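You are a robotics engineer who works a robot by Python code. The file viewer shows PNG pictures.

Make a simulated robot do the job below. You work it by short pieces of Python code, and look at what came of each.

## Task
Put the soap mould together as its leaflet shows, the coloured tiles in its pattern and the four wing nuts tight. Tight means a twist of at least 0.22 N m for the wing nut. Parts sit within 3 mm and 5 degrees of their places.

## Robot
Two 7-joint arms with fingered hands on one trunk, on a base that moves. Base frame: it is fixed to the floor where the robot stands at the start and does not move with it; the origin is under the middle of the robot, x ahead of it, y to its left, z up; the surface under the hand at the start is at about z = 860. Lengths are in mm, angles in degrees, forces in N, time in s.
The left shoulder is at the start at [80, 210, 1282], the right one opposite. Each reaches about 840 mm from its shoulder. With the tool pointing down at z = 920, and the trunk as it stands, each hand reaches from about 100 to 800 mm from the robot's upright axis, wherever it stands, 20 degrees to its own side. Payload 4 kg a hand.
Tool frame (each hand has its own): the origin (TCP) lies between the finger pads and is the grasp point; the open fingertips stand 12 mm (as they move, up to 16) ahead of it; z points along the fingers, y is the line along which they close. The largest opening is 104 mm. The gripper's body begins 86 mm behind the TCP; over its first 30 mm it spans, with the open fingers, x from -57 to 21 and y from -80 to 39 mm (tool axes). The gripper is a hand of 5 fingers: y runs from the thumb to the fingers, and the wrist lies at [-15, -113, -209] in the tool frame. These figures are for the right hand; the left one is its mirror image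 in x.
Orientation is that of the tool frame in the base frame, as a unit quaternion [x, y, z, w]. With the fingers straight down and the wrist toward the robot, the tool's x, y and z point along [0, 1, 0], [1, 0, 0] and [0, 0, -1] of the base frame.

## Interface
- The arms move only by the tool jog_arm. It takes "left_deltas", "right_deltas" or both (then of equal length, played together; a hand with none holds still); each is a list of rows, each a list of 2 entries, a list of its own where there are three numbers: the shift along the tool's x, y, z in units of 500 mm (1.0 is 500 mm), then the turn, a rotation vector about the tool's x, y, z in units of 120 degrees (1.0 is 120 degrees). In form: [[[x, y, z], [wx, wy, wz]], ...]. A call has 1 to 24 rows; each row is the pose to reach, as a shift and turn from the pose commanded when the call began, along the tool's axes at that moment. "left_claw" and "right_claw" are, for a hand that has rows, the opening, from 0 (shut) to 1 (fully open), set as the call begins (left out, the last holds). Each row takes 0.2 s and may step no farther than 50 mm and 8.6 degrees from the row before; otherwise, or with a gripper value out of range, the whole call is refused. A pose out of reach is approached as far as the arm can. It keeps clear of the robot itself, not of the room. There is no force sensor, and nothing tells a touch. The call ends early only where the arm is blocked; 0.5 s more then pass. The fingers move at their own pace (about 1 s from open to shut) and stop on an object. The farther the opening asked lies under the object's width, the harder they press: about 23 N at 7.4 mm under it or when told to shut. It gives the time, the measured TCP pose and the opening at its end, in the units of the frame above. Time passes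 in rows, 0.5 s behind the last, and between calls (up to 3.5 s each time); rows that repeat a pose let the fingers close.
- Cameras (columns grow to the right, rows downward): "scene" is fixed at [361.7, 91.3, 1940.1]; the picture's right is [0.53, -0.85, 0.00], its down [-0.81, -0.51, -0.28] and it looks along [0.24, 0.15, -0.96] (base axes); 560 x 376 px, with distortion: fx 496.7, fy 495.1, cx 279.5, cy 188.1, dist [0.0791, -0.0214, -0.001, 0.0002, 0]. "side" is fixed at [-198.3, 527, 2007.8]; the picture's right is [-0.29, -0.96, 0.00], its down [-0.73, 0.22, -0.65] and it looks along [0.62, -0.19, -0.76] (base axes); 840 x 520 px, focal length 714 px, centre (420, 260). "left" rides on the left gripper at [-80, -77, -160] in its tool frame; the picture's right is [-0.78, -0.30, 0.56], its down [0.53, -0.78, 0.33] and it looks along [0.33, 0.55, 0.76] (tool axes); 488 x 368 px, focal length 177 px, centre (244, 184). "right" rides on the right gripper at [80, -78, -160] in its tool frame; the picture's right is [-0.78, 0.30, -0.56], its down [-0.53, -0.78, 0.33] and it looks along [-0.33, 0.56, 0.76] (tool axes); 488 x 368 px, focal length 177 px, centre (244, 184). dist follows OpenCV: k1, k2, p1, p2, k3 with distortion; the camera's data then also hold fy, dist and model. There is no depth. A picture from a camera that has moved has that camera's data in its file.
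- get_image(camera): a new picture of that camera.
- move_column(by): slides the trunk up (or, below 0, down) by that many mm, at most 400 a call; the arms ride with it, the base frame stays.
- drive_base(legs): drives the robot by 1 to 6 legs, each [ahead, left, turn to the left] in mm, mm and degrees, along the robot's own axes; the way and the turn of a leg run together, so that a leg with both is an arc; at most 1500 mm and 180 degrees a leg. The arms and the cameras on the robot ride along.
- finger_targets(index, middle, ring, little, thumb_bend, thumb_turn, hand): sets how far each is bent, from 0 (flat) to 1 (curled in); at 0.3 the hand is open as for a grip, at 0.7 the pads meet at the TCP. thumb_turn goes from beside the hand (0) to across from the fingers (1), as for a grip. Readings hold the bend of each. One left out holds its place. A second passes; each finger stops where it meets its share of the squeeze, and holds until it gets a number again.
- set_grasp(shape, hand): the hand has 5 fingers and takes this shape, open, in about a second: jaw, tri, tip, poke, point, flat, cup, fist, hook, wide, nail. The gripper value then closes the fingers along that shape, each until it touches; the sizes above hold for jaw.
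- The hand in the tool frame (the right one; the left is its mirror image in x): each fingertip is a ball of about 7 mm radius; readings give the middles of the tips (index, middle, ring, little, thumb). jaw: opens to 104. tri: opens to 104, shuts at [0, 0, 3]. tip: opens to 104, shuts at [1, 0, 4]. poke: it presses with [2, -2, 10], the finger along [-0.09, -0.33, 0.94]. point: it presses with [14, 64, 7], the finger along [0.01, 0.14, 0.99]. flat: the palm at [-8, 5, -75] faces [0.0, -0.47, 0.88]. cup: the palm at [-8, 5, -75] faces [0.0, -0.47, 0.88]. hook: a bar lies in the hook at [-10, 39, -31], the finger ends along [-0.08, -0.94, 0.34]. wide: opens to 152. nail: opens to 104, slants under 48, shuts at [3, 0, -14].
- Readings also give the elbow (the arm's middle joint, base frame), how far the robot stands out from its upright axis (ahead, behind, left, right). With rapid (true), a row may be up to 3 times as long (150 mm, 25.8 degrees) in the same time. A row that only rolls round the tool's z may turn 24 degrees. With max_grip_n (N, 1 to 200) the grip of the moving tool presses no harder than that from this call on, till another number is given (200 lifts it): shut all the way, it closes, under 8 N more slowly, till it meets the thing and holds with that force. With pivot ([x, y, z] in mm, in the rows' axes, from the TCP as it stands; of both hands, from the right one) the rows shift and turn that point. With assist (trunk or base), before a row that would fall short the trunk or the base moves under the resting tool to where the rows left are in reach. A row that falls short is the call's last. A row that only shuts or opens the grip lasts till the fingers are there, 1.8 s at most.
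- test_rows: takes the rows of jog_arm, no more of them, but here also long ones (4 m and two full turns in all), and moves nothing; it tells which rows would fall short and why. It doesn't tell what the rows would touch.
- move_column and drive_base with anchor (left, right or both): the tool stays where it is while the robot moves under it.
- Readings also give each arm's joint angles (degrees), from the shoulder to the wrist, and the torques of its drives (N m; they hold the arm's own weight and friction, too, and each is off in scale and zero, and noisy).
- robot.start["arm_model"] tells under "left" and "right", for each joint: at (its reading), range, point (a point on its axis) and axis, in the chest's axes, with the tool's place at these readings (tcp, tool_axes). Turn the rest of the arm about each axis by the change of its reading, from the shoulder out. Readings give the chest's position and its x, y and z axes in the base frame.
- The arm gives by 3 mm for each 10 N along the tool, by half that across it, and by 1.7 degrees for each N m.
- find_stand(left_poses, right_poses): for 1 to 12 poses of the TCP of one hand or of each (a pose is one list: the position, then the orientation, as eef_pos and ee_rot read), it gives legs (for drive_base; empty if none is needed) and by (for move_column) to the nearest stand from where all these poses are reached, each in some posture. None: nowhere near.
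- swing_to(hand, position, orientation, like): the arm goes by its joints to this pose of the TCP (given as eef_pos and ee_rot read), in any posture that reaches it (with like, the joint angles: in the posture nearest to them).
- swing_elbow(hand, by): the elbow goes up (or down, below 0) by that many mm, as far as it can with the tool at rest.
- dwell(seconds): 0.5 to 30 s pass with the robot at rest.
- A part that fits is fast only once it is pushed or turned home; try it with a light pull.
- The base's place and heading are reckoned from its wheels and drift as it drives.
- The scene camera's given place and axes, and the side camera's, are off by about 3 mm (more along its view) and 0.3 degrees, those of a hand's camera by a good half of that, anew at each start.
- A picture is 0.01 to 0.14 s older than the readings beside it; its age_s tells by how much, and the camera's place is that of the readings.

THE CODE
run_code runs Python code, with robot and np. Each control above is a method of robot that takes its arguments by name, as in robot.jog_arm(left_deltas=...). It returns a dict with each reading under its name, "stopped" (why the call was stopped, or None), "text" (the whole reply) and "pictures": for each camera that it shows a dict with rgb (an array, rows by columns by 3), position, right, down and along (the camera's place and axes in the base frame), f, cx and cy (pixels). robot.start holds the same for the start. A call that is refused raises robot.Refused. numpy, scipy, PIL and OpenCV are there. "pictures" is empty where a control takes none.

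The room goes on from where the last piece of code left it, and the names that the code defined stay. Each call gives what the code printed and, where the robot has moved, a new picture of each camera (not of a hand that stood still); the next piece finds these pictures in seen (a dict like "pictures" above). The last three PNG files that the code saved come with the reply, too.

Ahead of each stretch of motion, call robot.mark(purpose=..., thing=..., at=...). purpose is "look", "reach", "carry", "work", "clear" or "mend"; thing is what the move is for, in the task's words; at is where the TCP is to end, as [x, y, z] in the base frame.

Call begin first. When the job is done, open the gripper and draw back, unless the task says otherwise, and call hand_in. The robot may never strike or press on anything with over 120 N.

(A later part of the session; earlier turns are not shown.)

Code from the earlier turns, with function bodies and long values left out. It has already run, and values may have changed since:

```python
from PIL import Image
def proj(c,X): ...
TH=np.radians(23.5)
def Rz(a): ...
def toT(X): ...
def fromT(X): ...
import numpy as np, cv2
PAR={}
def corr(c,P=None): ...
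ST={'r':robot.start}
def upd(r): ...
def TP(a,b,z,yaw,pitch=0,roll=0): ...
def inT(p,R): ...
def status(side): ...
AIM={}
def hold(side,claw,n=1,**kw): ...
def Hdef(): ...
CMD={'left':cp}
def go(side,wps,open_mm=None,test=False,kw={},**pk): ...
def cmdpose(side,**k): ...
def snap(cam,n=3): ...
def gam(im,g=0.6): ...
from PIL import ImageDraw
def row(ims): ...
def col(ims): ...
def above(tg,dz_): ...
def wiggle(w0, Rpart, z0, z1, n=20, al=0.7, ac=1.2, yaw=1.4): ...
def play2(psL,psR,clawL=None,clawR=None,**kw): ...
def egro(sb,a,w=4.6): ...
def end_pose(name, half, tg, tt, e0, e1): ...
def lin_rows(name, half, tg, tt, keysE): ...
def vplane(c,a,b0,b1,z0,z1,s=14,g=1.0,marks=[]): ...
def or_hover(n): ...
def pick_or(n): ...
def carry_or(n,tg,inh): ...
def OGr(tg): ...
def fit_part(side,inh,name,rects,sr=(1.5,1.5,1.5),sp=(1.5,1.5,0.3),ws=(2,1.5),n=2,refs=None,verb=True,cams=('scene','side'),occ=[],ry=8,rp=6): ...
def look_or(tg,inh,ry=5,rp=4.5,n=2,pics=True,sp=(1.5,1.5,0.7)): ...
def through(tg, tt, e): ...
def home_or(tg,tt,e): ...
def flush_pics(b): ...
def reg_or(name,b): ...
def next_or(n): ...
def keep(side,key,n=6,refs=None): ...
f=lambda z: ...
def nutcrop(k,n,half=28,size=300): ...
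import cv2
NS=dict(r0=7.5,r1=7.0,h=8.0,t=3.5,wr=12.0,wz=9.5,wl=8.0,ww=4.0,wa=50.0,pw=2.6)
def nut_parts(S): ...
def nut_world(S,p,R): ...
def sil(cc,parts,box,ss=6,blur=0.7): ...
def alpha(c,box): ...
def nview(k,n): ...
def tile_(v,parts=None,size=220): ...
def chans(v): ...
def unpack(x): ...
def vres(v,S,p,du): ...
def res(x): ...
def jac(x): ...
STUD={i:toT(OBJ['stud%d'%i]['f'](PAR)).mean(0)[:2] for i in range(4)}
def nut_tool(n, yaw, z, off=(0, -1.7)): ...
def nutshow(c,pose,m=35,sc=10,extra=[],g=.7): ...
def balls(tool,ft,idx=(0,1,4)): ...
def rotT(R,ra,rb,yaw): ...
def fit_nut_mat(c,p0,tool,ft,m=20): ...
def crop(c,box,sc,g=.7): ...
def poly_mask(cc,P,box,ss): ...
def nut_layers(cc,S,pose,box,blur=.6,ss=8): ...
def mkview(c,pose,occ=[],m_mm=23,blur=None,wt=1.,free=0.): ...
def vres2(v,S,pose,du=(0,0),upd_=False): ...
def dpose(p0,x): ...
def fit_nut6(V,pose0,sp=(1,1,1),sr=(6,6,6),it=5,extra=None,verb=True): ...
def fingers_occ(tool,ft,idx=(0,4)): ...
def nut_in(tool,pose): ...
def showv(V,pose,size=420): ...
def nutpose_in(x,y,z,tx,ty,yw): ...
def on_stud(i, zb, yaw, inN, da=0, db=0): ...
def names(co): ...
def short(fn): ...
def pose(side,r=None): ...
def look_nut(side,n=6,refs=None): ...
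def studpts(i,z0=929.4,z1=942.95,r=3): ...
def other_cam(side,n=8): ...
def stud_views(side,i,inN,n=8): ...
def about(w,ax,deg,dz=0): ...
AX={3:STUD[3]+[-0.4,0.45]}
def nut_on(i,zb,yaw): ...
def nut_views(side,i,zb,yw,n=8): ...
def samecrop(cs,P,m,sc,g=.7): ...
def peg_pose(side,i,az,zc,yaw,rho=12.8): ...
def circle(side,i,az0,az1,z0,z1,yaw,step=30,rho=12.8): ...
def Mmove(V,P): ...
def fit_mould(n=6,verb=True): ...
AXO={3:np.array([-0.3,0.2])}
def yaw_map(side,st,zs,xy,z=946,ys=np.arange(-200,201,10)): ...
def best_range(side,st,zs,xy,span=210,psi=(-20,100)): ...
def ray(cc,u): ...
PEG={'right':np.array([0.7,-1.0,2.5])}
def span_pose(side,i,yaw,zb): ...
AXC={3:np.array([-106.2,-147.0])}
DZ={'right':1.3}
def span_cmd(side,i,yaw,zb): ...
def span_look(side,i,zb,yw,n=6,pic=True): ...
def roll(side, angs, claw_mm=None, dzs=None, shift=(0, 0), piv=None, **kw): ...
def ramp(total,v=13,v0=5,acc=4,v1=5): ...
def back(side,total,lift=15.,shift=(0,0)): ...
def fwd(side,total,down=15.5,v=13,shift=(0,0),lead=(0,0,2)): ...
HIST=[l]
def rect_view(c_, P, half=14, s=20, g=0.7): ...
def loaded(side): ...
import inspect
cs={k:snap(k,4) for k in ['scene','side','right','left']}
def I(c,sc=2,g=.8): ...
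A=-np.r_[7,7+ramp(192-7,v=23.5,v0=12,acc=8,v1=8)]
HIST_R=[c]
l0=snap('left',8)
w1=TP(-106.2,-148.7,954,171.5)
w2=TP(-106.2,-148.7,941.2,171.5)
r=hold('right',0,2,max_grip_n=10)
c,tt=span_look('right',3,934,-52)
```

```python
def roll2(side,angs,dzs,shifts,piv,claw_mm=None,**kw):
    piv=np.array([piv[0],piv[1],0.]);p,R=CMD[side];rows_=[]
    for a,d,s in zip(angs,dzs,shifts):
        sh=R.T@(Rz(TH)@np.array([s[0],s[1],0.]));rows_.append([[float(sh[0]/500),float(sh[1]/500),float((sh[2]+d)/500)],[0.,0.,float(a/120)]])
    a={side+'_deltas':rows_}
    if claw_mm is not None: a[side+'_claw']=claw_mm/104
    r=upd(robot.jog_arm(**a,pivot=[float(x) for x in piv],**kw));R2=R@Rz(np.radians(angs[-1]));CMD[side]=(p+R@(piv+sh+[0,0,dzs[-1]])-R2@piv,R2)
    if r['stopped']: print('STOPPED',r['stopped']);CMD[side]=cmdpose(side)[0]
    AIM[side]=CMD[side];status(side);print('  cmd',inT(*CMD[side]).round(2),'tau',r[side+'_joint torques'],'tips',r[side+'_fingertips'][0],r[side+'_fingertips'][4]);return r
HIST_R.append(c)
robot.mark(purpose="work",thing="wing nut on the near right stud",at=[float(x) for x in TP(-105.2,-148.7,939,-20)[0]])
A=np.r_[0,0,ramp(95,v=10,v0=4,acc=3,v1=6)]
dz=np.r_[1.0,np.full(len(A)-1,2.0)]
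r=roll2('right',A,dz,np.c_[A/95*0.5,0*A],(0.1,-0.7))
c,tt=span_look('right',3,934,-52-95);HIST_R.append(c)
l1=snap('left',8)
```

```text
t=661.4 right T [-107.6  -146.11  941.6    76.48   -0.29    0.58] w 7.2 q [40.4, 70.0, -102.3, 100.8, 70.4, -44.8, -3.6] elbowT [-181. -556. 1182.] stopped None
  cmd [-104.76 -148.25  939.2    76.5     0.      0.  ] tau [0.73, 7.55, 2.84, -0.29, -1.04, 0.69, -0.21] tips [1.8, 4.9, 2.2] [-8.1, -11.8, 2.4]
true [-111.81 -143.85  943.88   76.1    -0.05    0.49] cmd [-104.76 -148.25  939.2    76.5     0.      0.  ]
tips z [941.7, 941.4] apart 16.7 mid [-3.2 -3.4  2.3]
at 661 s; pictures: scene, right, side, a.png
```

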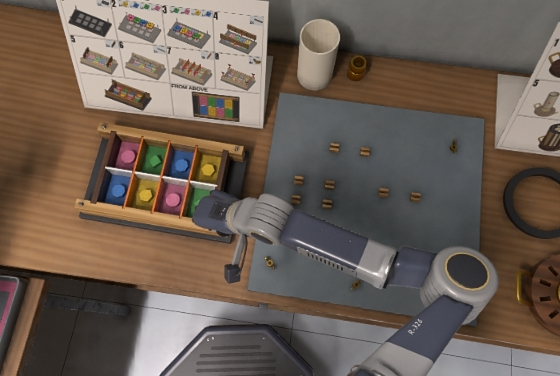

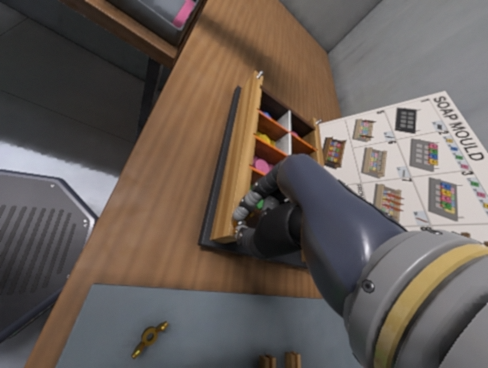

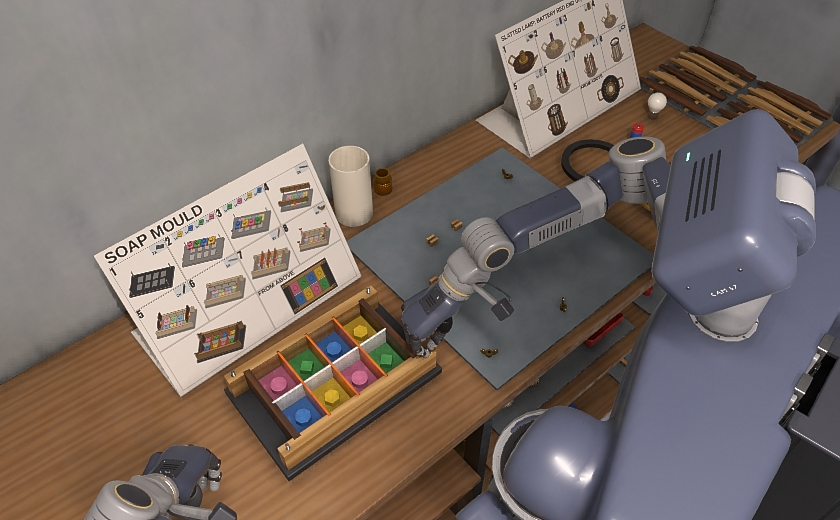

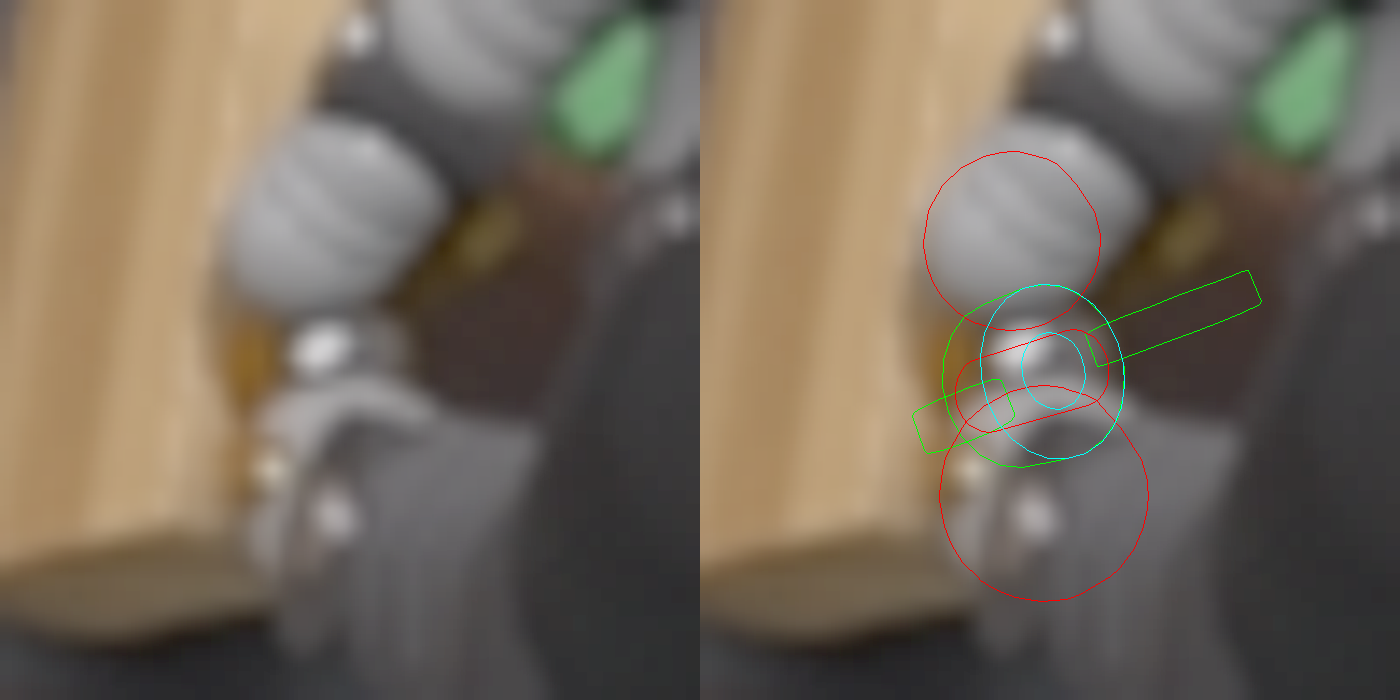

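```python
print({k:round(PAR[k],2) for k in PAR if k.startswith('M.')})
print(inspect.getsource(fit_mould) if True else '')
l2=snap('left',12)
P=fromT(np.array([*AX[3],936.]))
u=proj(corr(l2,PAR),P)[0];print(u)
row([crop(x,(int(u[0])-25,0,int(u[0])+25,36),12,.6) for x in (l0,l2)]).save('a.png')
s=snap('side',12);u=proj(corr(s,PAR),P)[0].astype(int);print(u)
crop(s,(u[0]-30,u[1]-30,u[0]+30,u[1]+30),14,.6).save('b.png')
row([nutshow(x,nut_on(3,929.4,y),m=25,sc=10,extra=[studpts(3)],g=.6) for x,y in zip(HIST_R[:2],(-52,-52))]).save('c.png')
```

```text
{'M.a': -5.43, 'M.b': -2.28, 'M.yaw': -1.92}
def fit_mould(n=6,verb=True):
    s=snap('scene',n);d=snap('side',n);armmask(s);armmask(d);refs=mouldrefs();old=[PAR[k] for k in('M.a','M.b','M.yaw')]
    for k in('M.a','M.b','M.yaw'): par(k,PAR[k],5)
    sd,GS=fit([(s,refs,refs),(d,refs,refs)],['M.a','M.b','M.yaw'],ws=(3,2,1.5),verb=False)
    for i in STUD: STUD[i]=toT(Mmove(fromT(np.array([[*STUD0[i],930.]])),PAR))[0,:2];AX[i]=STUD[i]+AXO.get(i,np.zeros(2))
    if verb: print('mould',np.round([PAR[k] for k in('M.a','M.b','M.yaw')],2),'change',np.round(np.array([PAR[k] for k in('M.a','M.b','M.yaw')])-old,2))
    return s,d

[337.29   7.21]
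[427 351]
at 661 s; pictures: a.png, b.png
```

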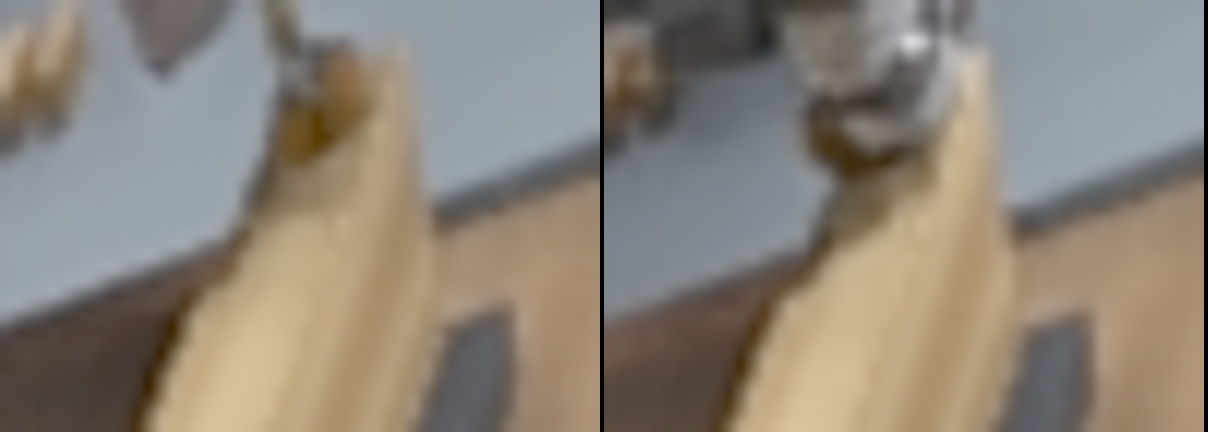

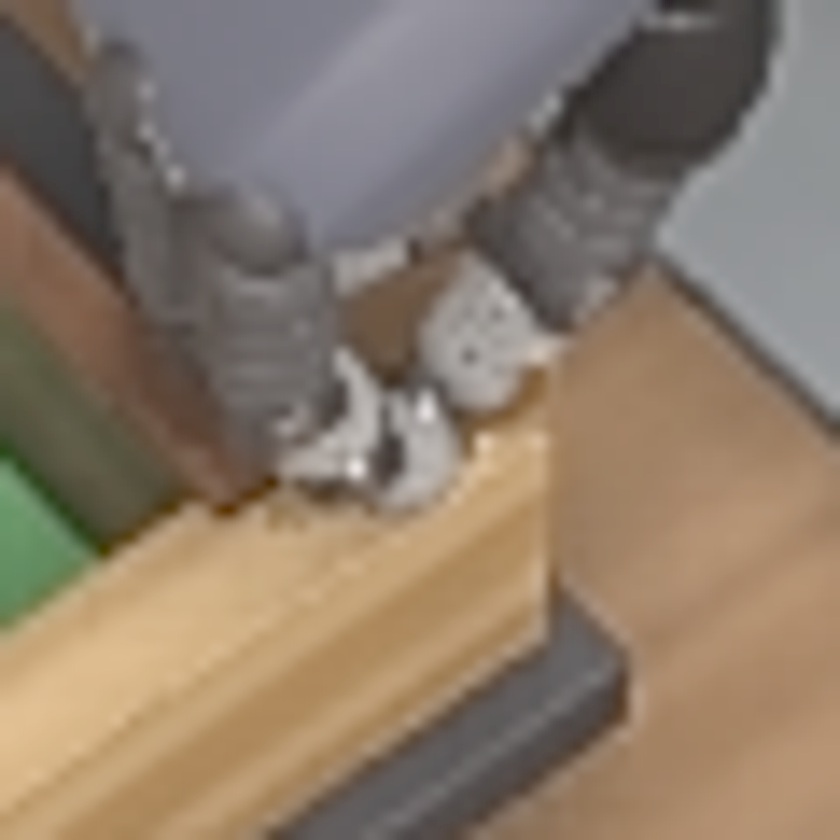

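```python
ims=[col([nutshow(x,nut_on(3,z,-52),m=25,sc=9,extra=[studpts(3)],g=.6) for x in HIST_R[:2]]) for z in (934,929.4)]
row(ims).save('d.png')
AX_old={k:v.copy() for k,v in AX.items()};M_old=[PAR[k] for k in('M.a','M.b','M.yaw')]
fit_mould(10);print(AX)
c,tt=span_look('right',3,934,-52-70)
```

```text
mould [-3.47 -2.4  -1.41] change [ 1.96 -0.12  0.52]
{3: array([-102.95, -148.32]), 0: array([ 80.66, 139.07]), 1: array([  72.93, -153.17]), 2: array([-94.92, 143.71])}
true [-108.99 -144.76  944.2    76.5     0.02    0.41] cmd [-104.76 -148.25  939.2    76.5     0.      0.  ]
tips z [942.0, 941.7] apart 16.7 mid [-3.2 -3.4  2.3]
at 661 s; pictures: d.png, a.png
```

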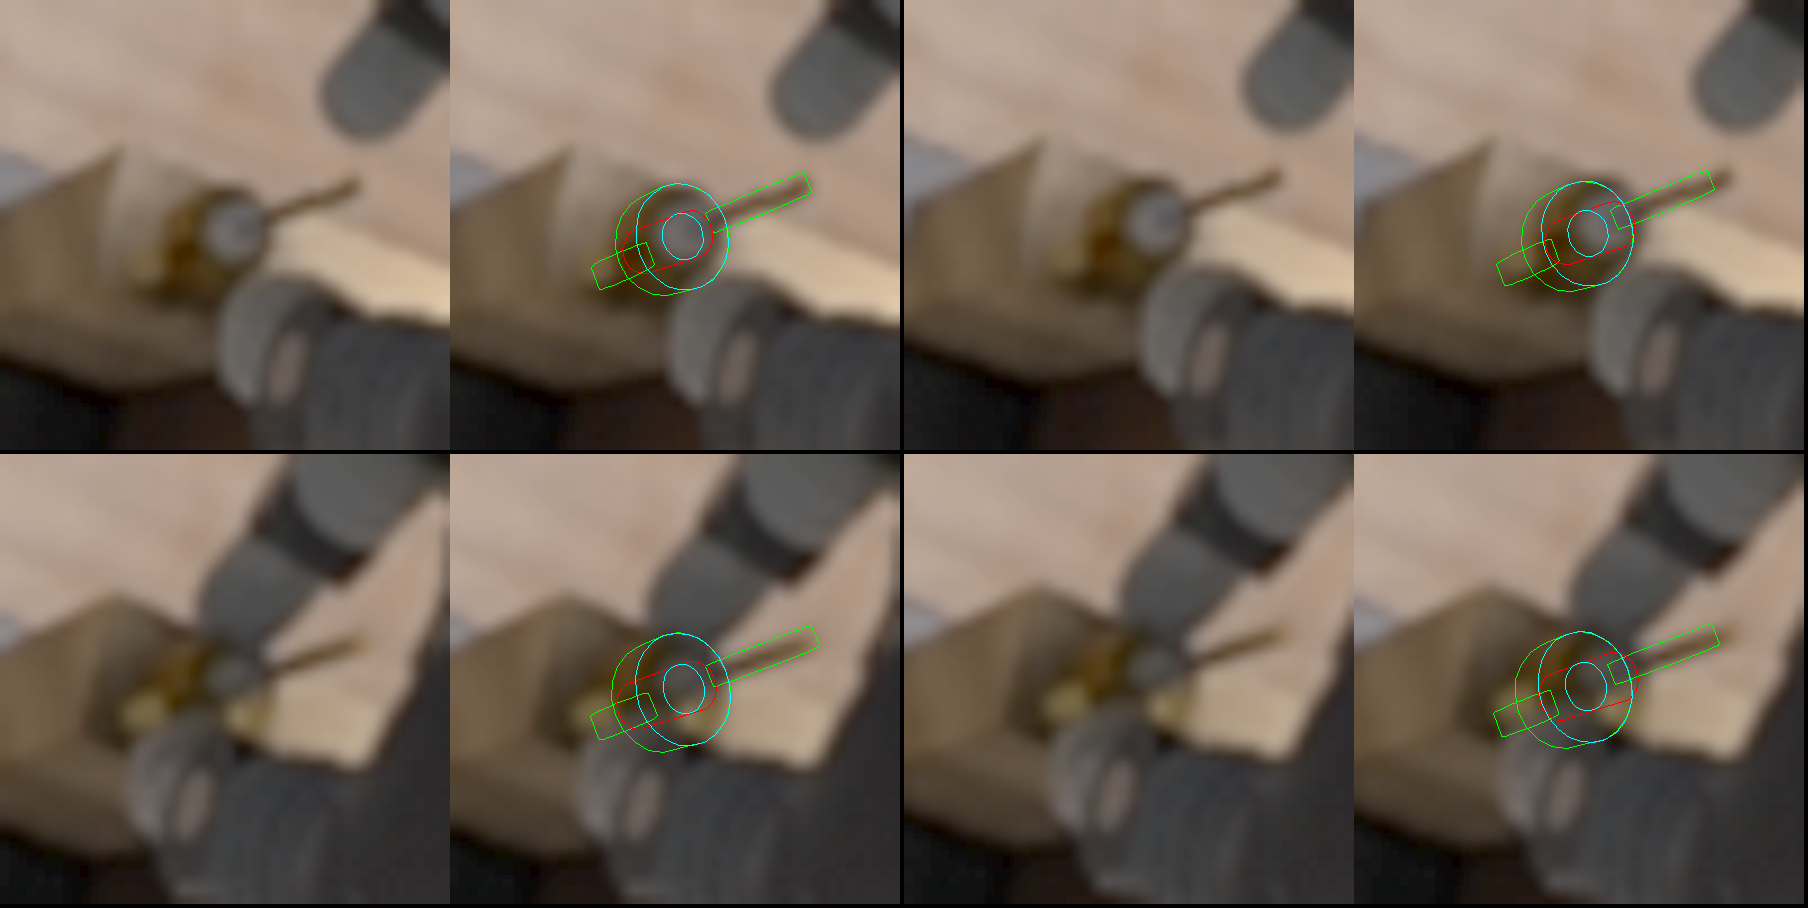

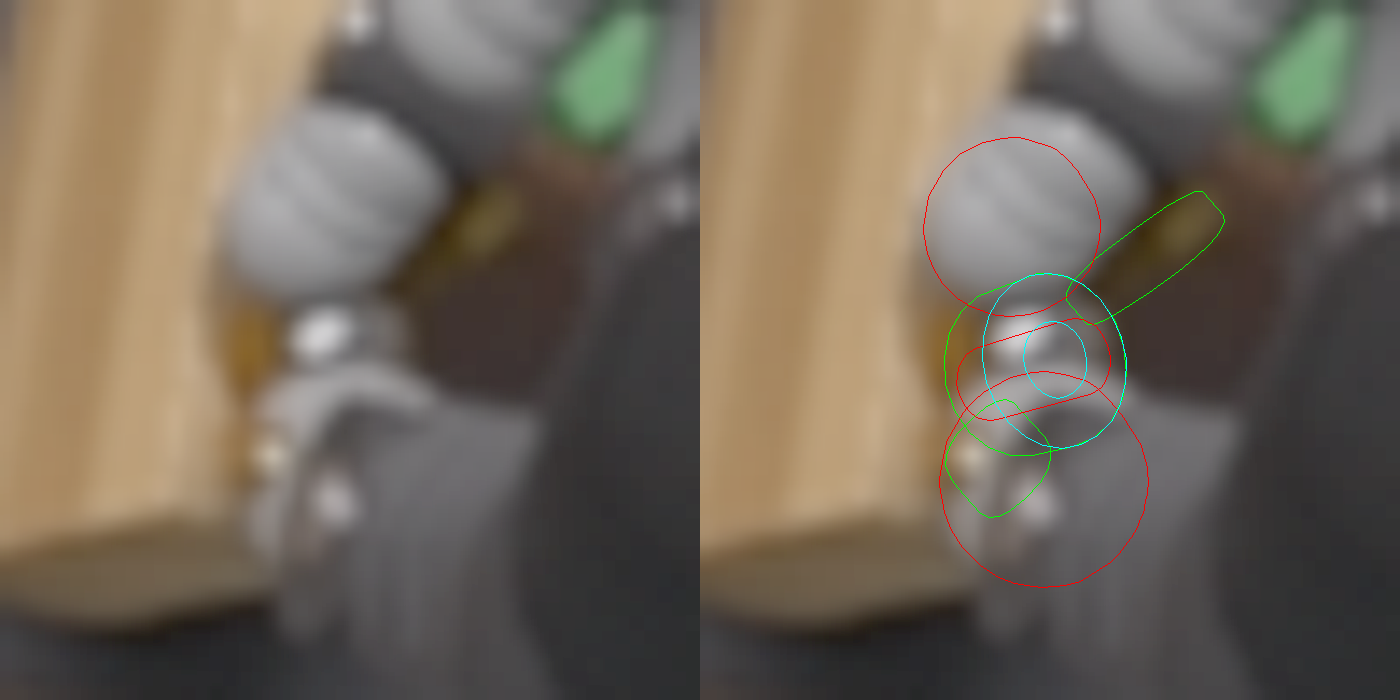

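```python
w=TP(-101.9,-149.6,943.5,99)
robot.mark(purpose="mend",thing="wing nut on the near right stud",at=[float(x) for x in w[0]])
r=hold('right',15.5,1,max_grip_n=200);status('right');print(r['right_fingertips'],r['right_joint torques'])
go('right',[w],v=3,v0=2,v1=2,w=7)
print(ST['r']['right_fingertips'],ST['r']['right_joint torques'])
fit_mould(8);print(AX[3])
c,tt=span_look('right',3,931,-122);HIST_R.append(c)
l3=snap('left',12);u=proj(corr(l3,PAR),P)[0]
row([crop(x,(int(u[0])-25,0,int(u[0])+25,36),12,.6) for x in (l0,l3)]).save('b.png')
```

```text
t=662.6 right T [-105.84 -146.33  940.3    76.48   -0.18    0.54] w 14.5 q [40.5, 69.9, -102.5, 100.7, 70.2, -44.7, -3.7] elbowT [-184. -556. 1182.] stopped None
[[2.2, 8.8, 2.1], [-7.8, -3.0, -55.3], [-25.3, -3.8, -64.1], [-37.0, -6.0, -68.7], [-8.3, -16.4, 2.2]] [0.37, 8.18, 3.69, 0.58, -0.37, 0.47, -0.21]
t=663.8 right T [-102.6  -149.16  944.3    98.8     0.      0.  ] w 13.9 q [36.9, 71.0, -98.1, 90.9, 94.6, -52.6, -42.1] elbowT [-172. -542. 1187.] stopped None
[[2.0, 10.9, 2.6], [-7.8, -3.0, -55.3], [-25.3, -3.8, -64.1], [-37.0, -6.0, -68.7], [-8.3, -16.4, 2.2]] [0.24, 8.55, 3.61, 0.91, 0.1, 0.29, -0.06]
mould [-3.42 -2.43 -1.38] change [ 0.05 -0.03  0.03]
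[-102.83 -148.4 ]
true [-104.14 -147.63  944.67   98.65    0.18   -0.08] cmd [-101.9 -149.6  943.5   99.     0.     0. ]
tips z [942.0, 942.5] apart 27.3 mid [-3.2 -2.7  2.4]
at 664 s; pictures: scene, right, side, a.png, b.png
```

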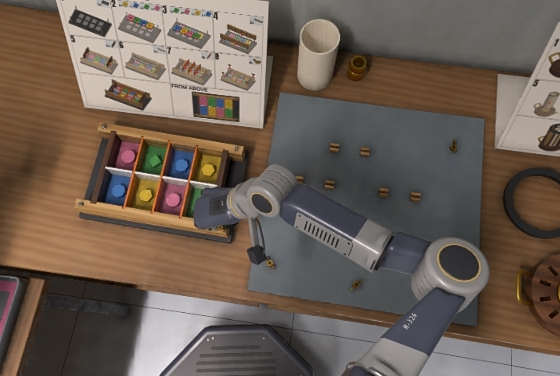

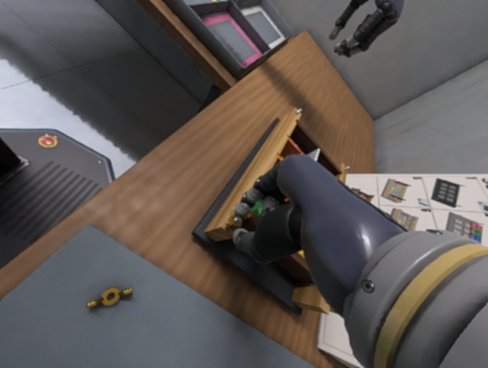

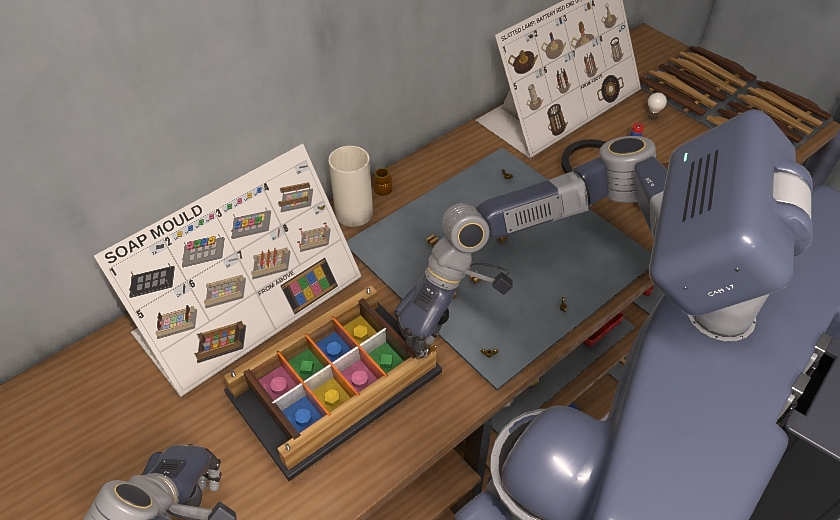

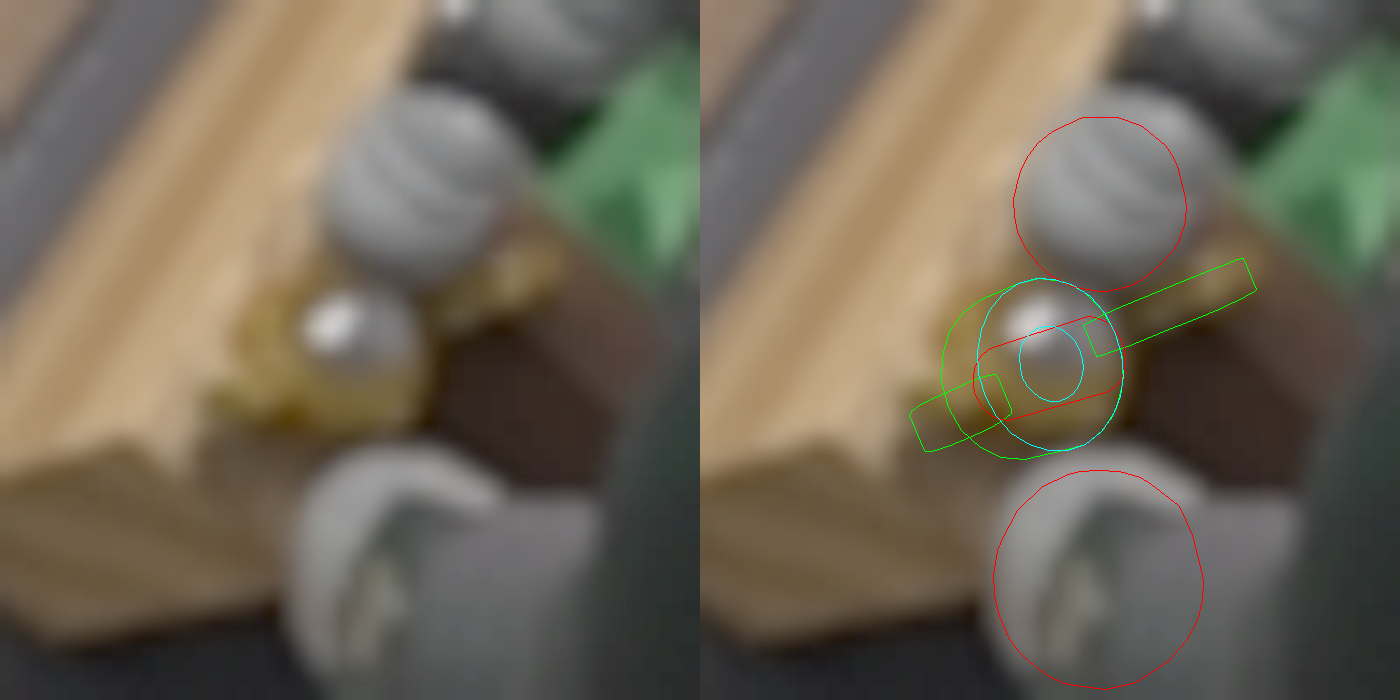

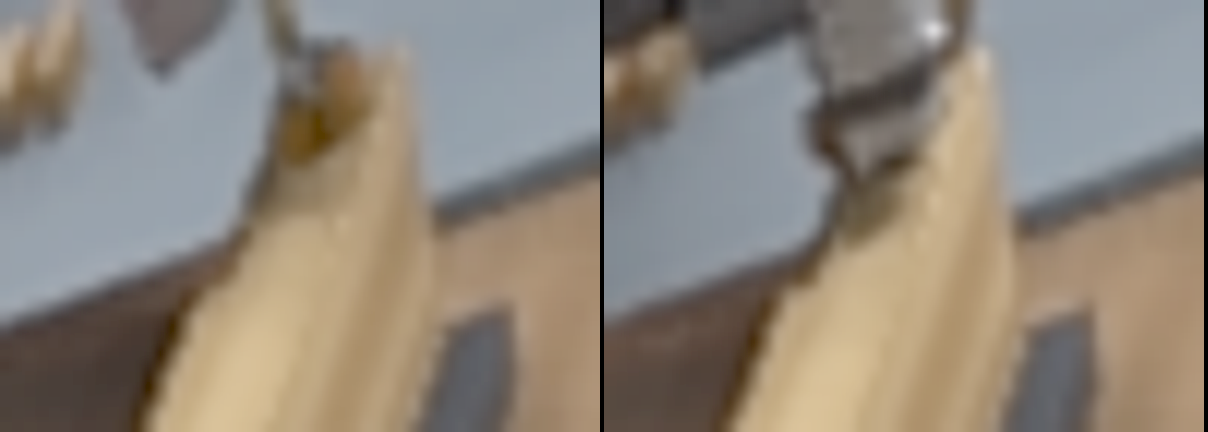

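```python
print([type(h) for h in HIST]);
hs=[h if isinstance(h,dict) else h[0] for h in HIST]
print([h.get('vid') for h in hs],[np.round(h['position'],1) for h in hs],np.round(l0['position'],1))
u=np.array([337,7]);
ims=[crop(x,(u[0]-14,0,u[0]+14,24),14,.6) for x in hs+[l0]]
row(ims).save('a.png')
print(AXO)
```

```text
[<class 'dict'>, <class 'dict'>, <class 'dict'>, <class 'dict'>]
['v544', 'v547', 'v548', 'v549'] [array([ 171.1,  653.9, 1189.2]), array([ 171.2,  653.6, 1188.7]), array([ 171.3,  653.5, 1188.7]), array([ 171.2,  653.7, 1188.7])] [ 171.2  653.8 1188.7]
{3: array([-0.3,  0.2])}
at 664 s; pictures: a.png
```

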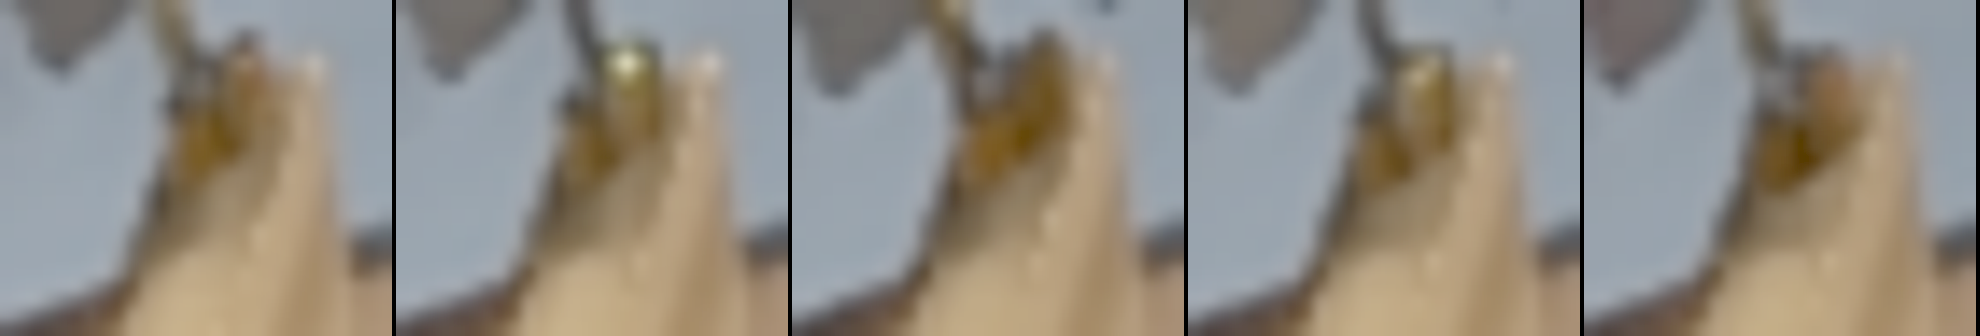

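```python
s=snap('side',24);sc_=snap('scene',16);lf=snap('left',16)
def ov(c_,i,m,sc,extra=[],nut=None,g=.7):
    cc=corr(c_,PAR);u=proj(cc,fromT(np.array([*STUD[i],936.])))[0].astype(int);b=np.array([u[0]-m,u[1]-m,u[0]+m,u[1]+m])
    im=crop(c_,tuple(int(x) for x in b),sc,g);o=im.copy();dr=ImageDraw.Draw(o)
    Ps=[(studpts(i),(255,0,0))]+([(P_,(0,255,0)) for P_ in nut_world(NS,*nut)] if nut else [])
    for P_,cl in Ps:
        uu=(proj(cc,P_)-b[:2]+.5)*sc;h=cv2.convexHull(uu.astype(np.float32)).reshape(-1,2);dr.line([tuple(q) for q in np.r_[h,h[:1]]],fill=cl)
    return col([im,o])
row([ov(s,2,14,16),ov(s,1,14,16),ov(s,3,14,16,nut=nut_on(3,929.4,58)),ov(lf,2,14,16)]).save('a.png')
```

```text
at 664 s; pictures: a.png
```

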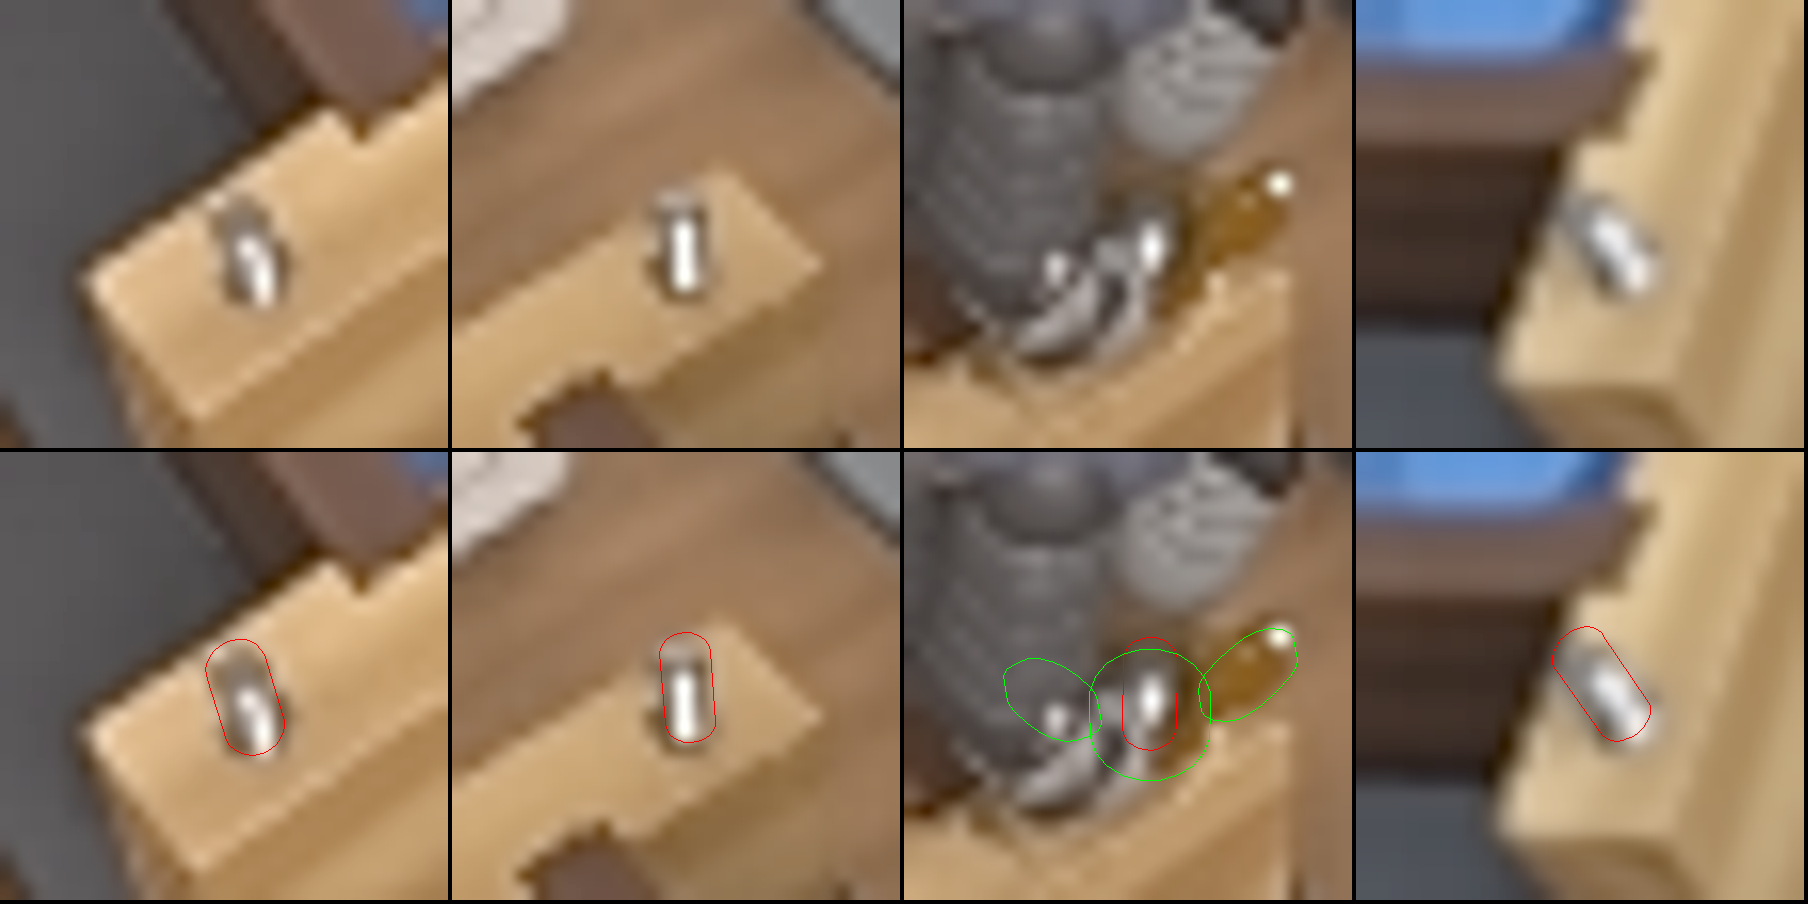

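```python
robot.mark(purpose="mend",thing="wing nut on the near right stud",at=[float(x) for x in CMD['right'][0]])
r=hold('right',24,2);status('right');print(r['right_fingertips'],r['right_bend'],r['right_joint torques'])
s=snap('side',24)
row([ov(s,3,14,16,nut=nut_on(3,929.4,58)),ov(s,3,14,16,nut=nut_on(3,932,58)),ov(s,3,14,16,nut=nut_on(3,934,58))]).save('b.png')
c,tt=span_look('right',3,930,-122)
```

```text
t=664.9 right T [-102.05 -150.16  943.7    98.8     0.1    -0.13] w 24.1 q [36.9, 71.1, -98.2, 90.9, 94.6, -52.6, -42.0] elbowT [-172. -542. 1187.] stopped None
[[0.5, 19.4, 3.8], [-8.1, -3.7, -50.0], [-25.6, -6.1, -56.7], [-36.8, -7.2, -63.1], [-1.2, -20.9, 2.6]] [0.6, 0.95, 0.96, 0.97, 0.61, 1.0] [-0.49, 8.17, 3.68, 1.9, 0.55, 0.62, -0.05]
true [-103.55 -148.62  944.79   98.58    0.11   -0.11] cmd [-101.9 -149.6  943.5   99.     0.     0. ]
tips z [940.9, 942.2] apart 40.3 mid [-0.4 -0.8  3.2]
at 665 s; pictures: scene, right, side, b.png, a.png
```

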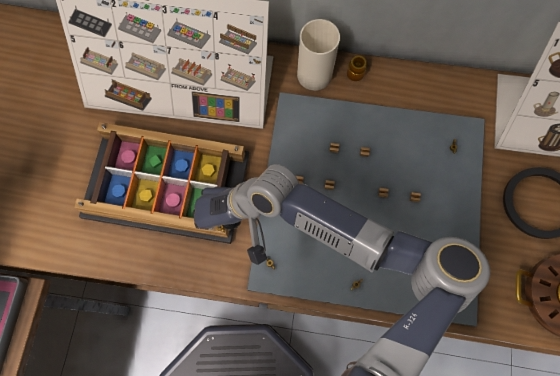

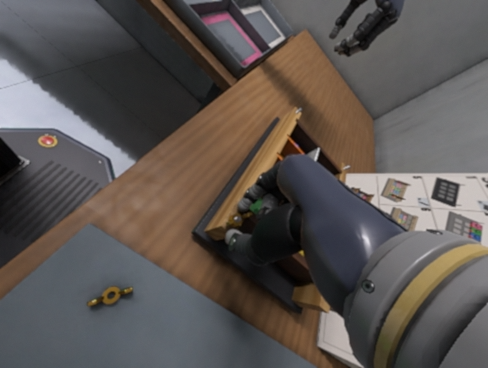

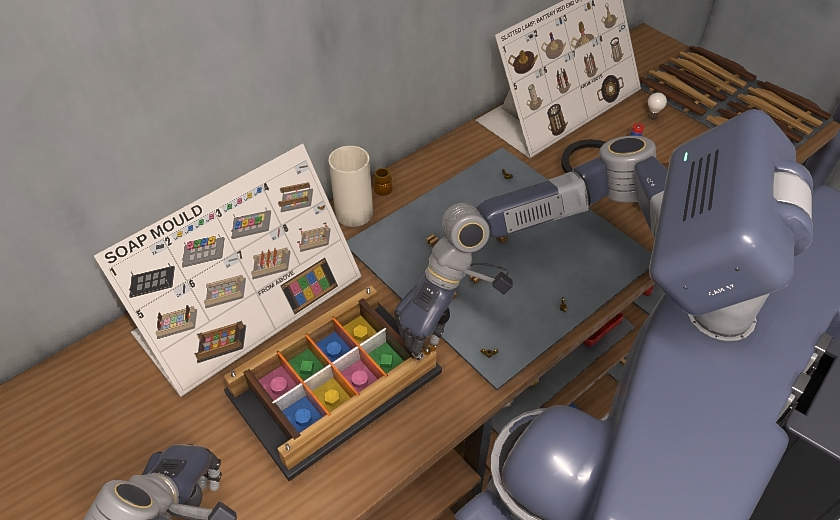

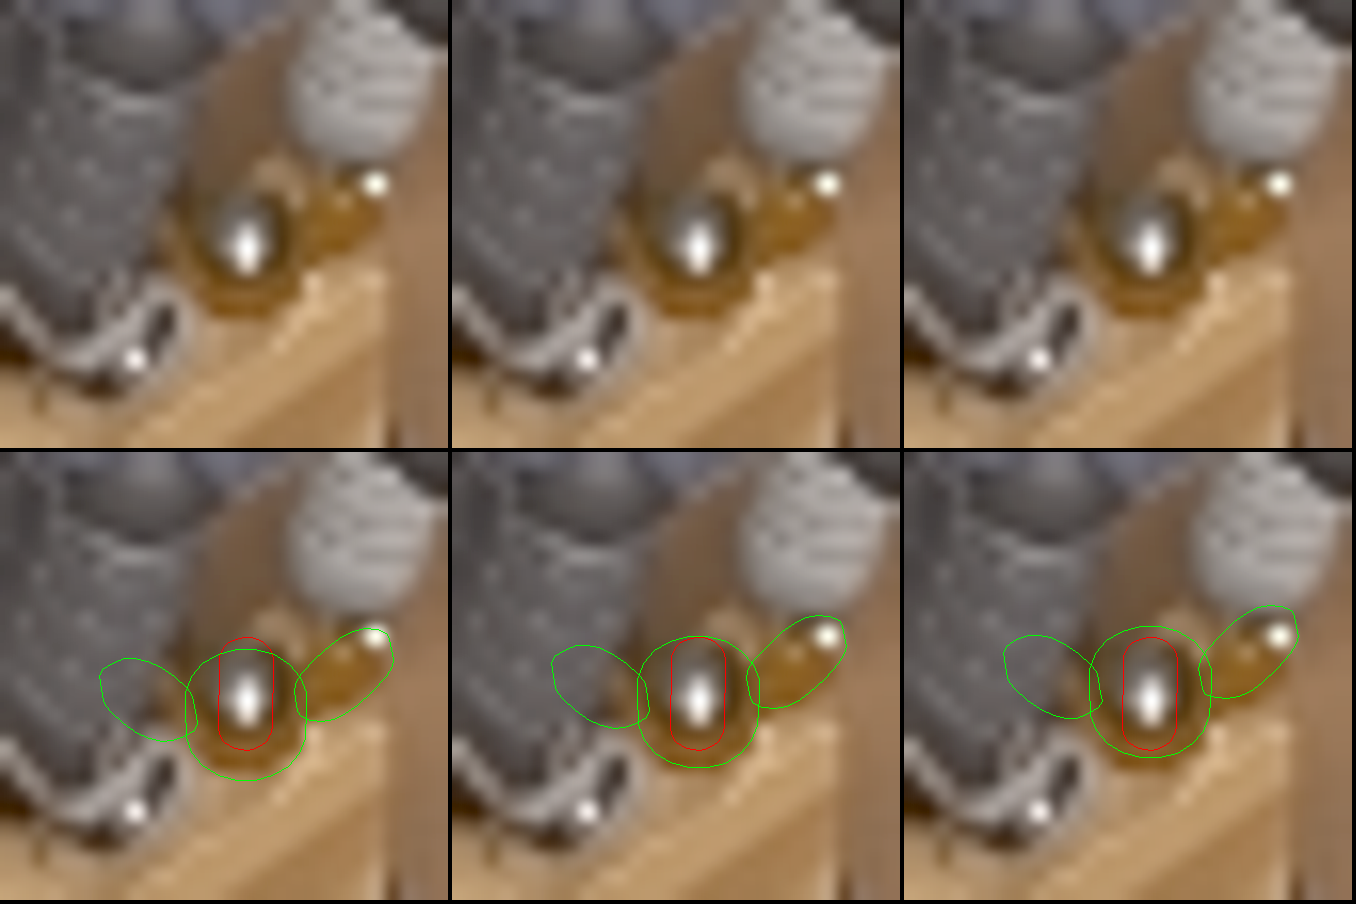

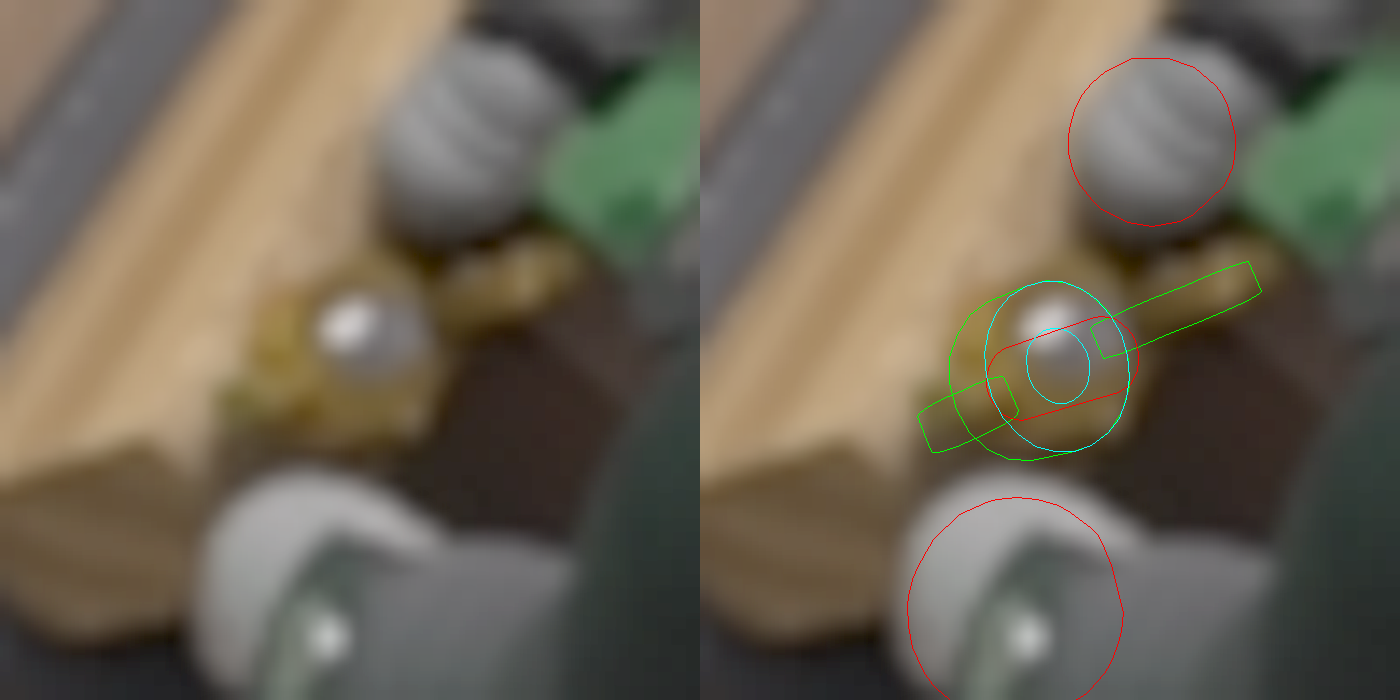

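```python
PV={'right':np.array([0.2,-0.4,0.]),'left':np.array([-0.2,-0.4,0.])}
def sp_pose(side,ax,yaw,z):
    R=TP(0,0,0,yaw)[1];return (fromT(np.array([ax[0],ax[1],z]))-R@PV[side],R)
def load(side):
    r=ST['r'];ft=np.array(r[side+'_fingertips']);p=inT(*pose(side));c_=inT(*CMD[side])
    d=dict(dx=round(ft[0][0]-ft[4][0],1),ap=round(ft[0][1]-ft[4][1],1),lag=round(((p[3]-c_[3]+180)%360-180),2),off=(p[:3]-c_[:3]).round(1).tolist())
    print('   yaw',round(c_[3],1),d,'tips',ft[0],ft[4],'tau',r[side+'_joint torques']);return d
def turn(side,total,v=13,shift=(0,0),dz=0.,lead=0,claw_mm=None,**kw):
    A=np.r_[np.zeros(lead),ramp(total,v=v,v0=6,acc=4,v1=6)];k=np.minimum(1,(np.arange(len(A))+1)/2)
    import io,contextlib
    with contextlib.redirect_stdout(io.StringIO()) as f_: r=roll2(side,A,dz*k,np.outer(k,shift),PV[side],claw_mm,**kw)
    if r['stopped']: print('STOPPED',r['stopped'])
    return load(side)
AC3=AX[3]+[0.6,-0.5]
robot.mark(purpose="work",thing="wing nut on the near right stud",at=[float(x) for x in sp_pose('right',AC3,-25,943.5)[0]])
cur=toT(CMD['right'][0]+CMD['right'][1]@PV['right']);print(cur,AC3)
d=turn('right',62,shift=AC3-cur[:2],lead=3,claw_mm=14.2)
if d['dx']<4 and max(map(abs,d['off']))<2: d=turn('right',62)
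s=snap('side',24)
row([ov(s,3,14,16,nut=nut_on(3,z,inT(*CMD['right'])[3]-36)) for z in (929.4,932)]).save('b.png')
c,tt=span_look('right',3,931,inT(*CMD['right'])[3]-36)
```

```text
[-102.03 -150.03  943.5 ] [-102.23 -148.9 ]
   yaw 37.0 {'dx': np.float64(3.3), 'ap': np.float64(25.8), 'lag': np.float64(-0.27), 'off': [0.7, 0.2, 0.8]} tips [ 1.1 12.9  4.1] [ -2.2 -12.9   1.4] tau [-1.16, 6.16, 2.34, 2.71, -0.29, 0.48, -0.06]
   yaw -25.0 {'dx': np.float64(5.9), 'ap': np.float64(26.6), 'lag': np.float64(0.2), 'off': [1.0, 0.8, 0.7]} tips [ 1.1 12.9  4.1] [ -4.8 -13.7   2.2] tau [-1.01, 6.04, 1.51, 2.82, -0.2, -0.76, 0.01]
true [-103.02 -147.72  944.08  -24.73    0.33    0.14] cmd [-101.95 -149.25  943.5   -25.      0.      0.  ]
tips z [940.0, 941.8] apart 26.6 mid [-1.8 -0.4  3.2]
at 670 s; pictures: scene, right, side, b.png, a.png
```

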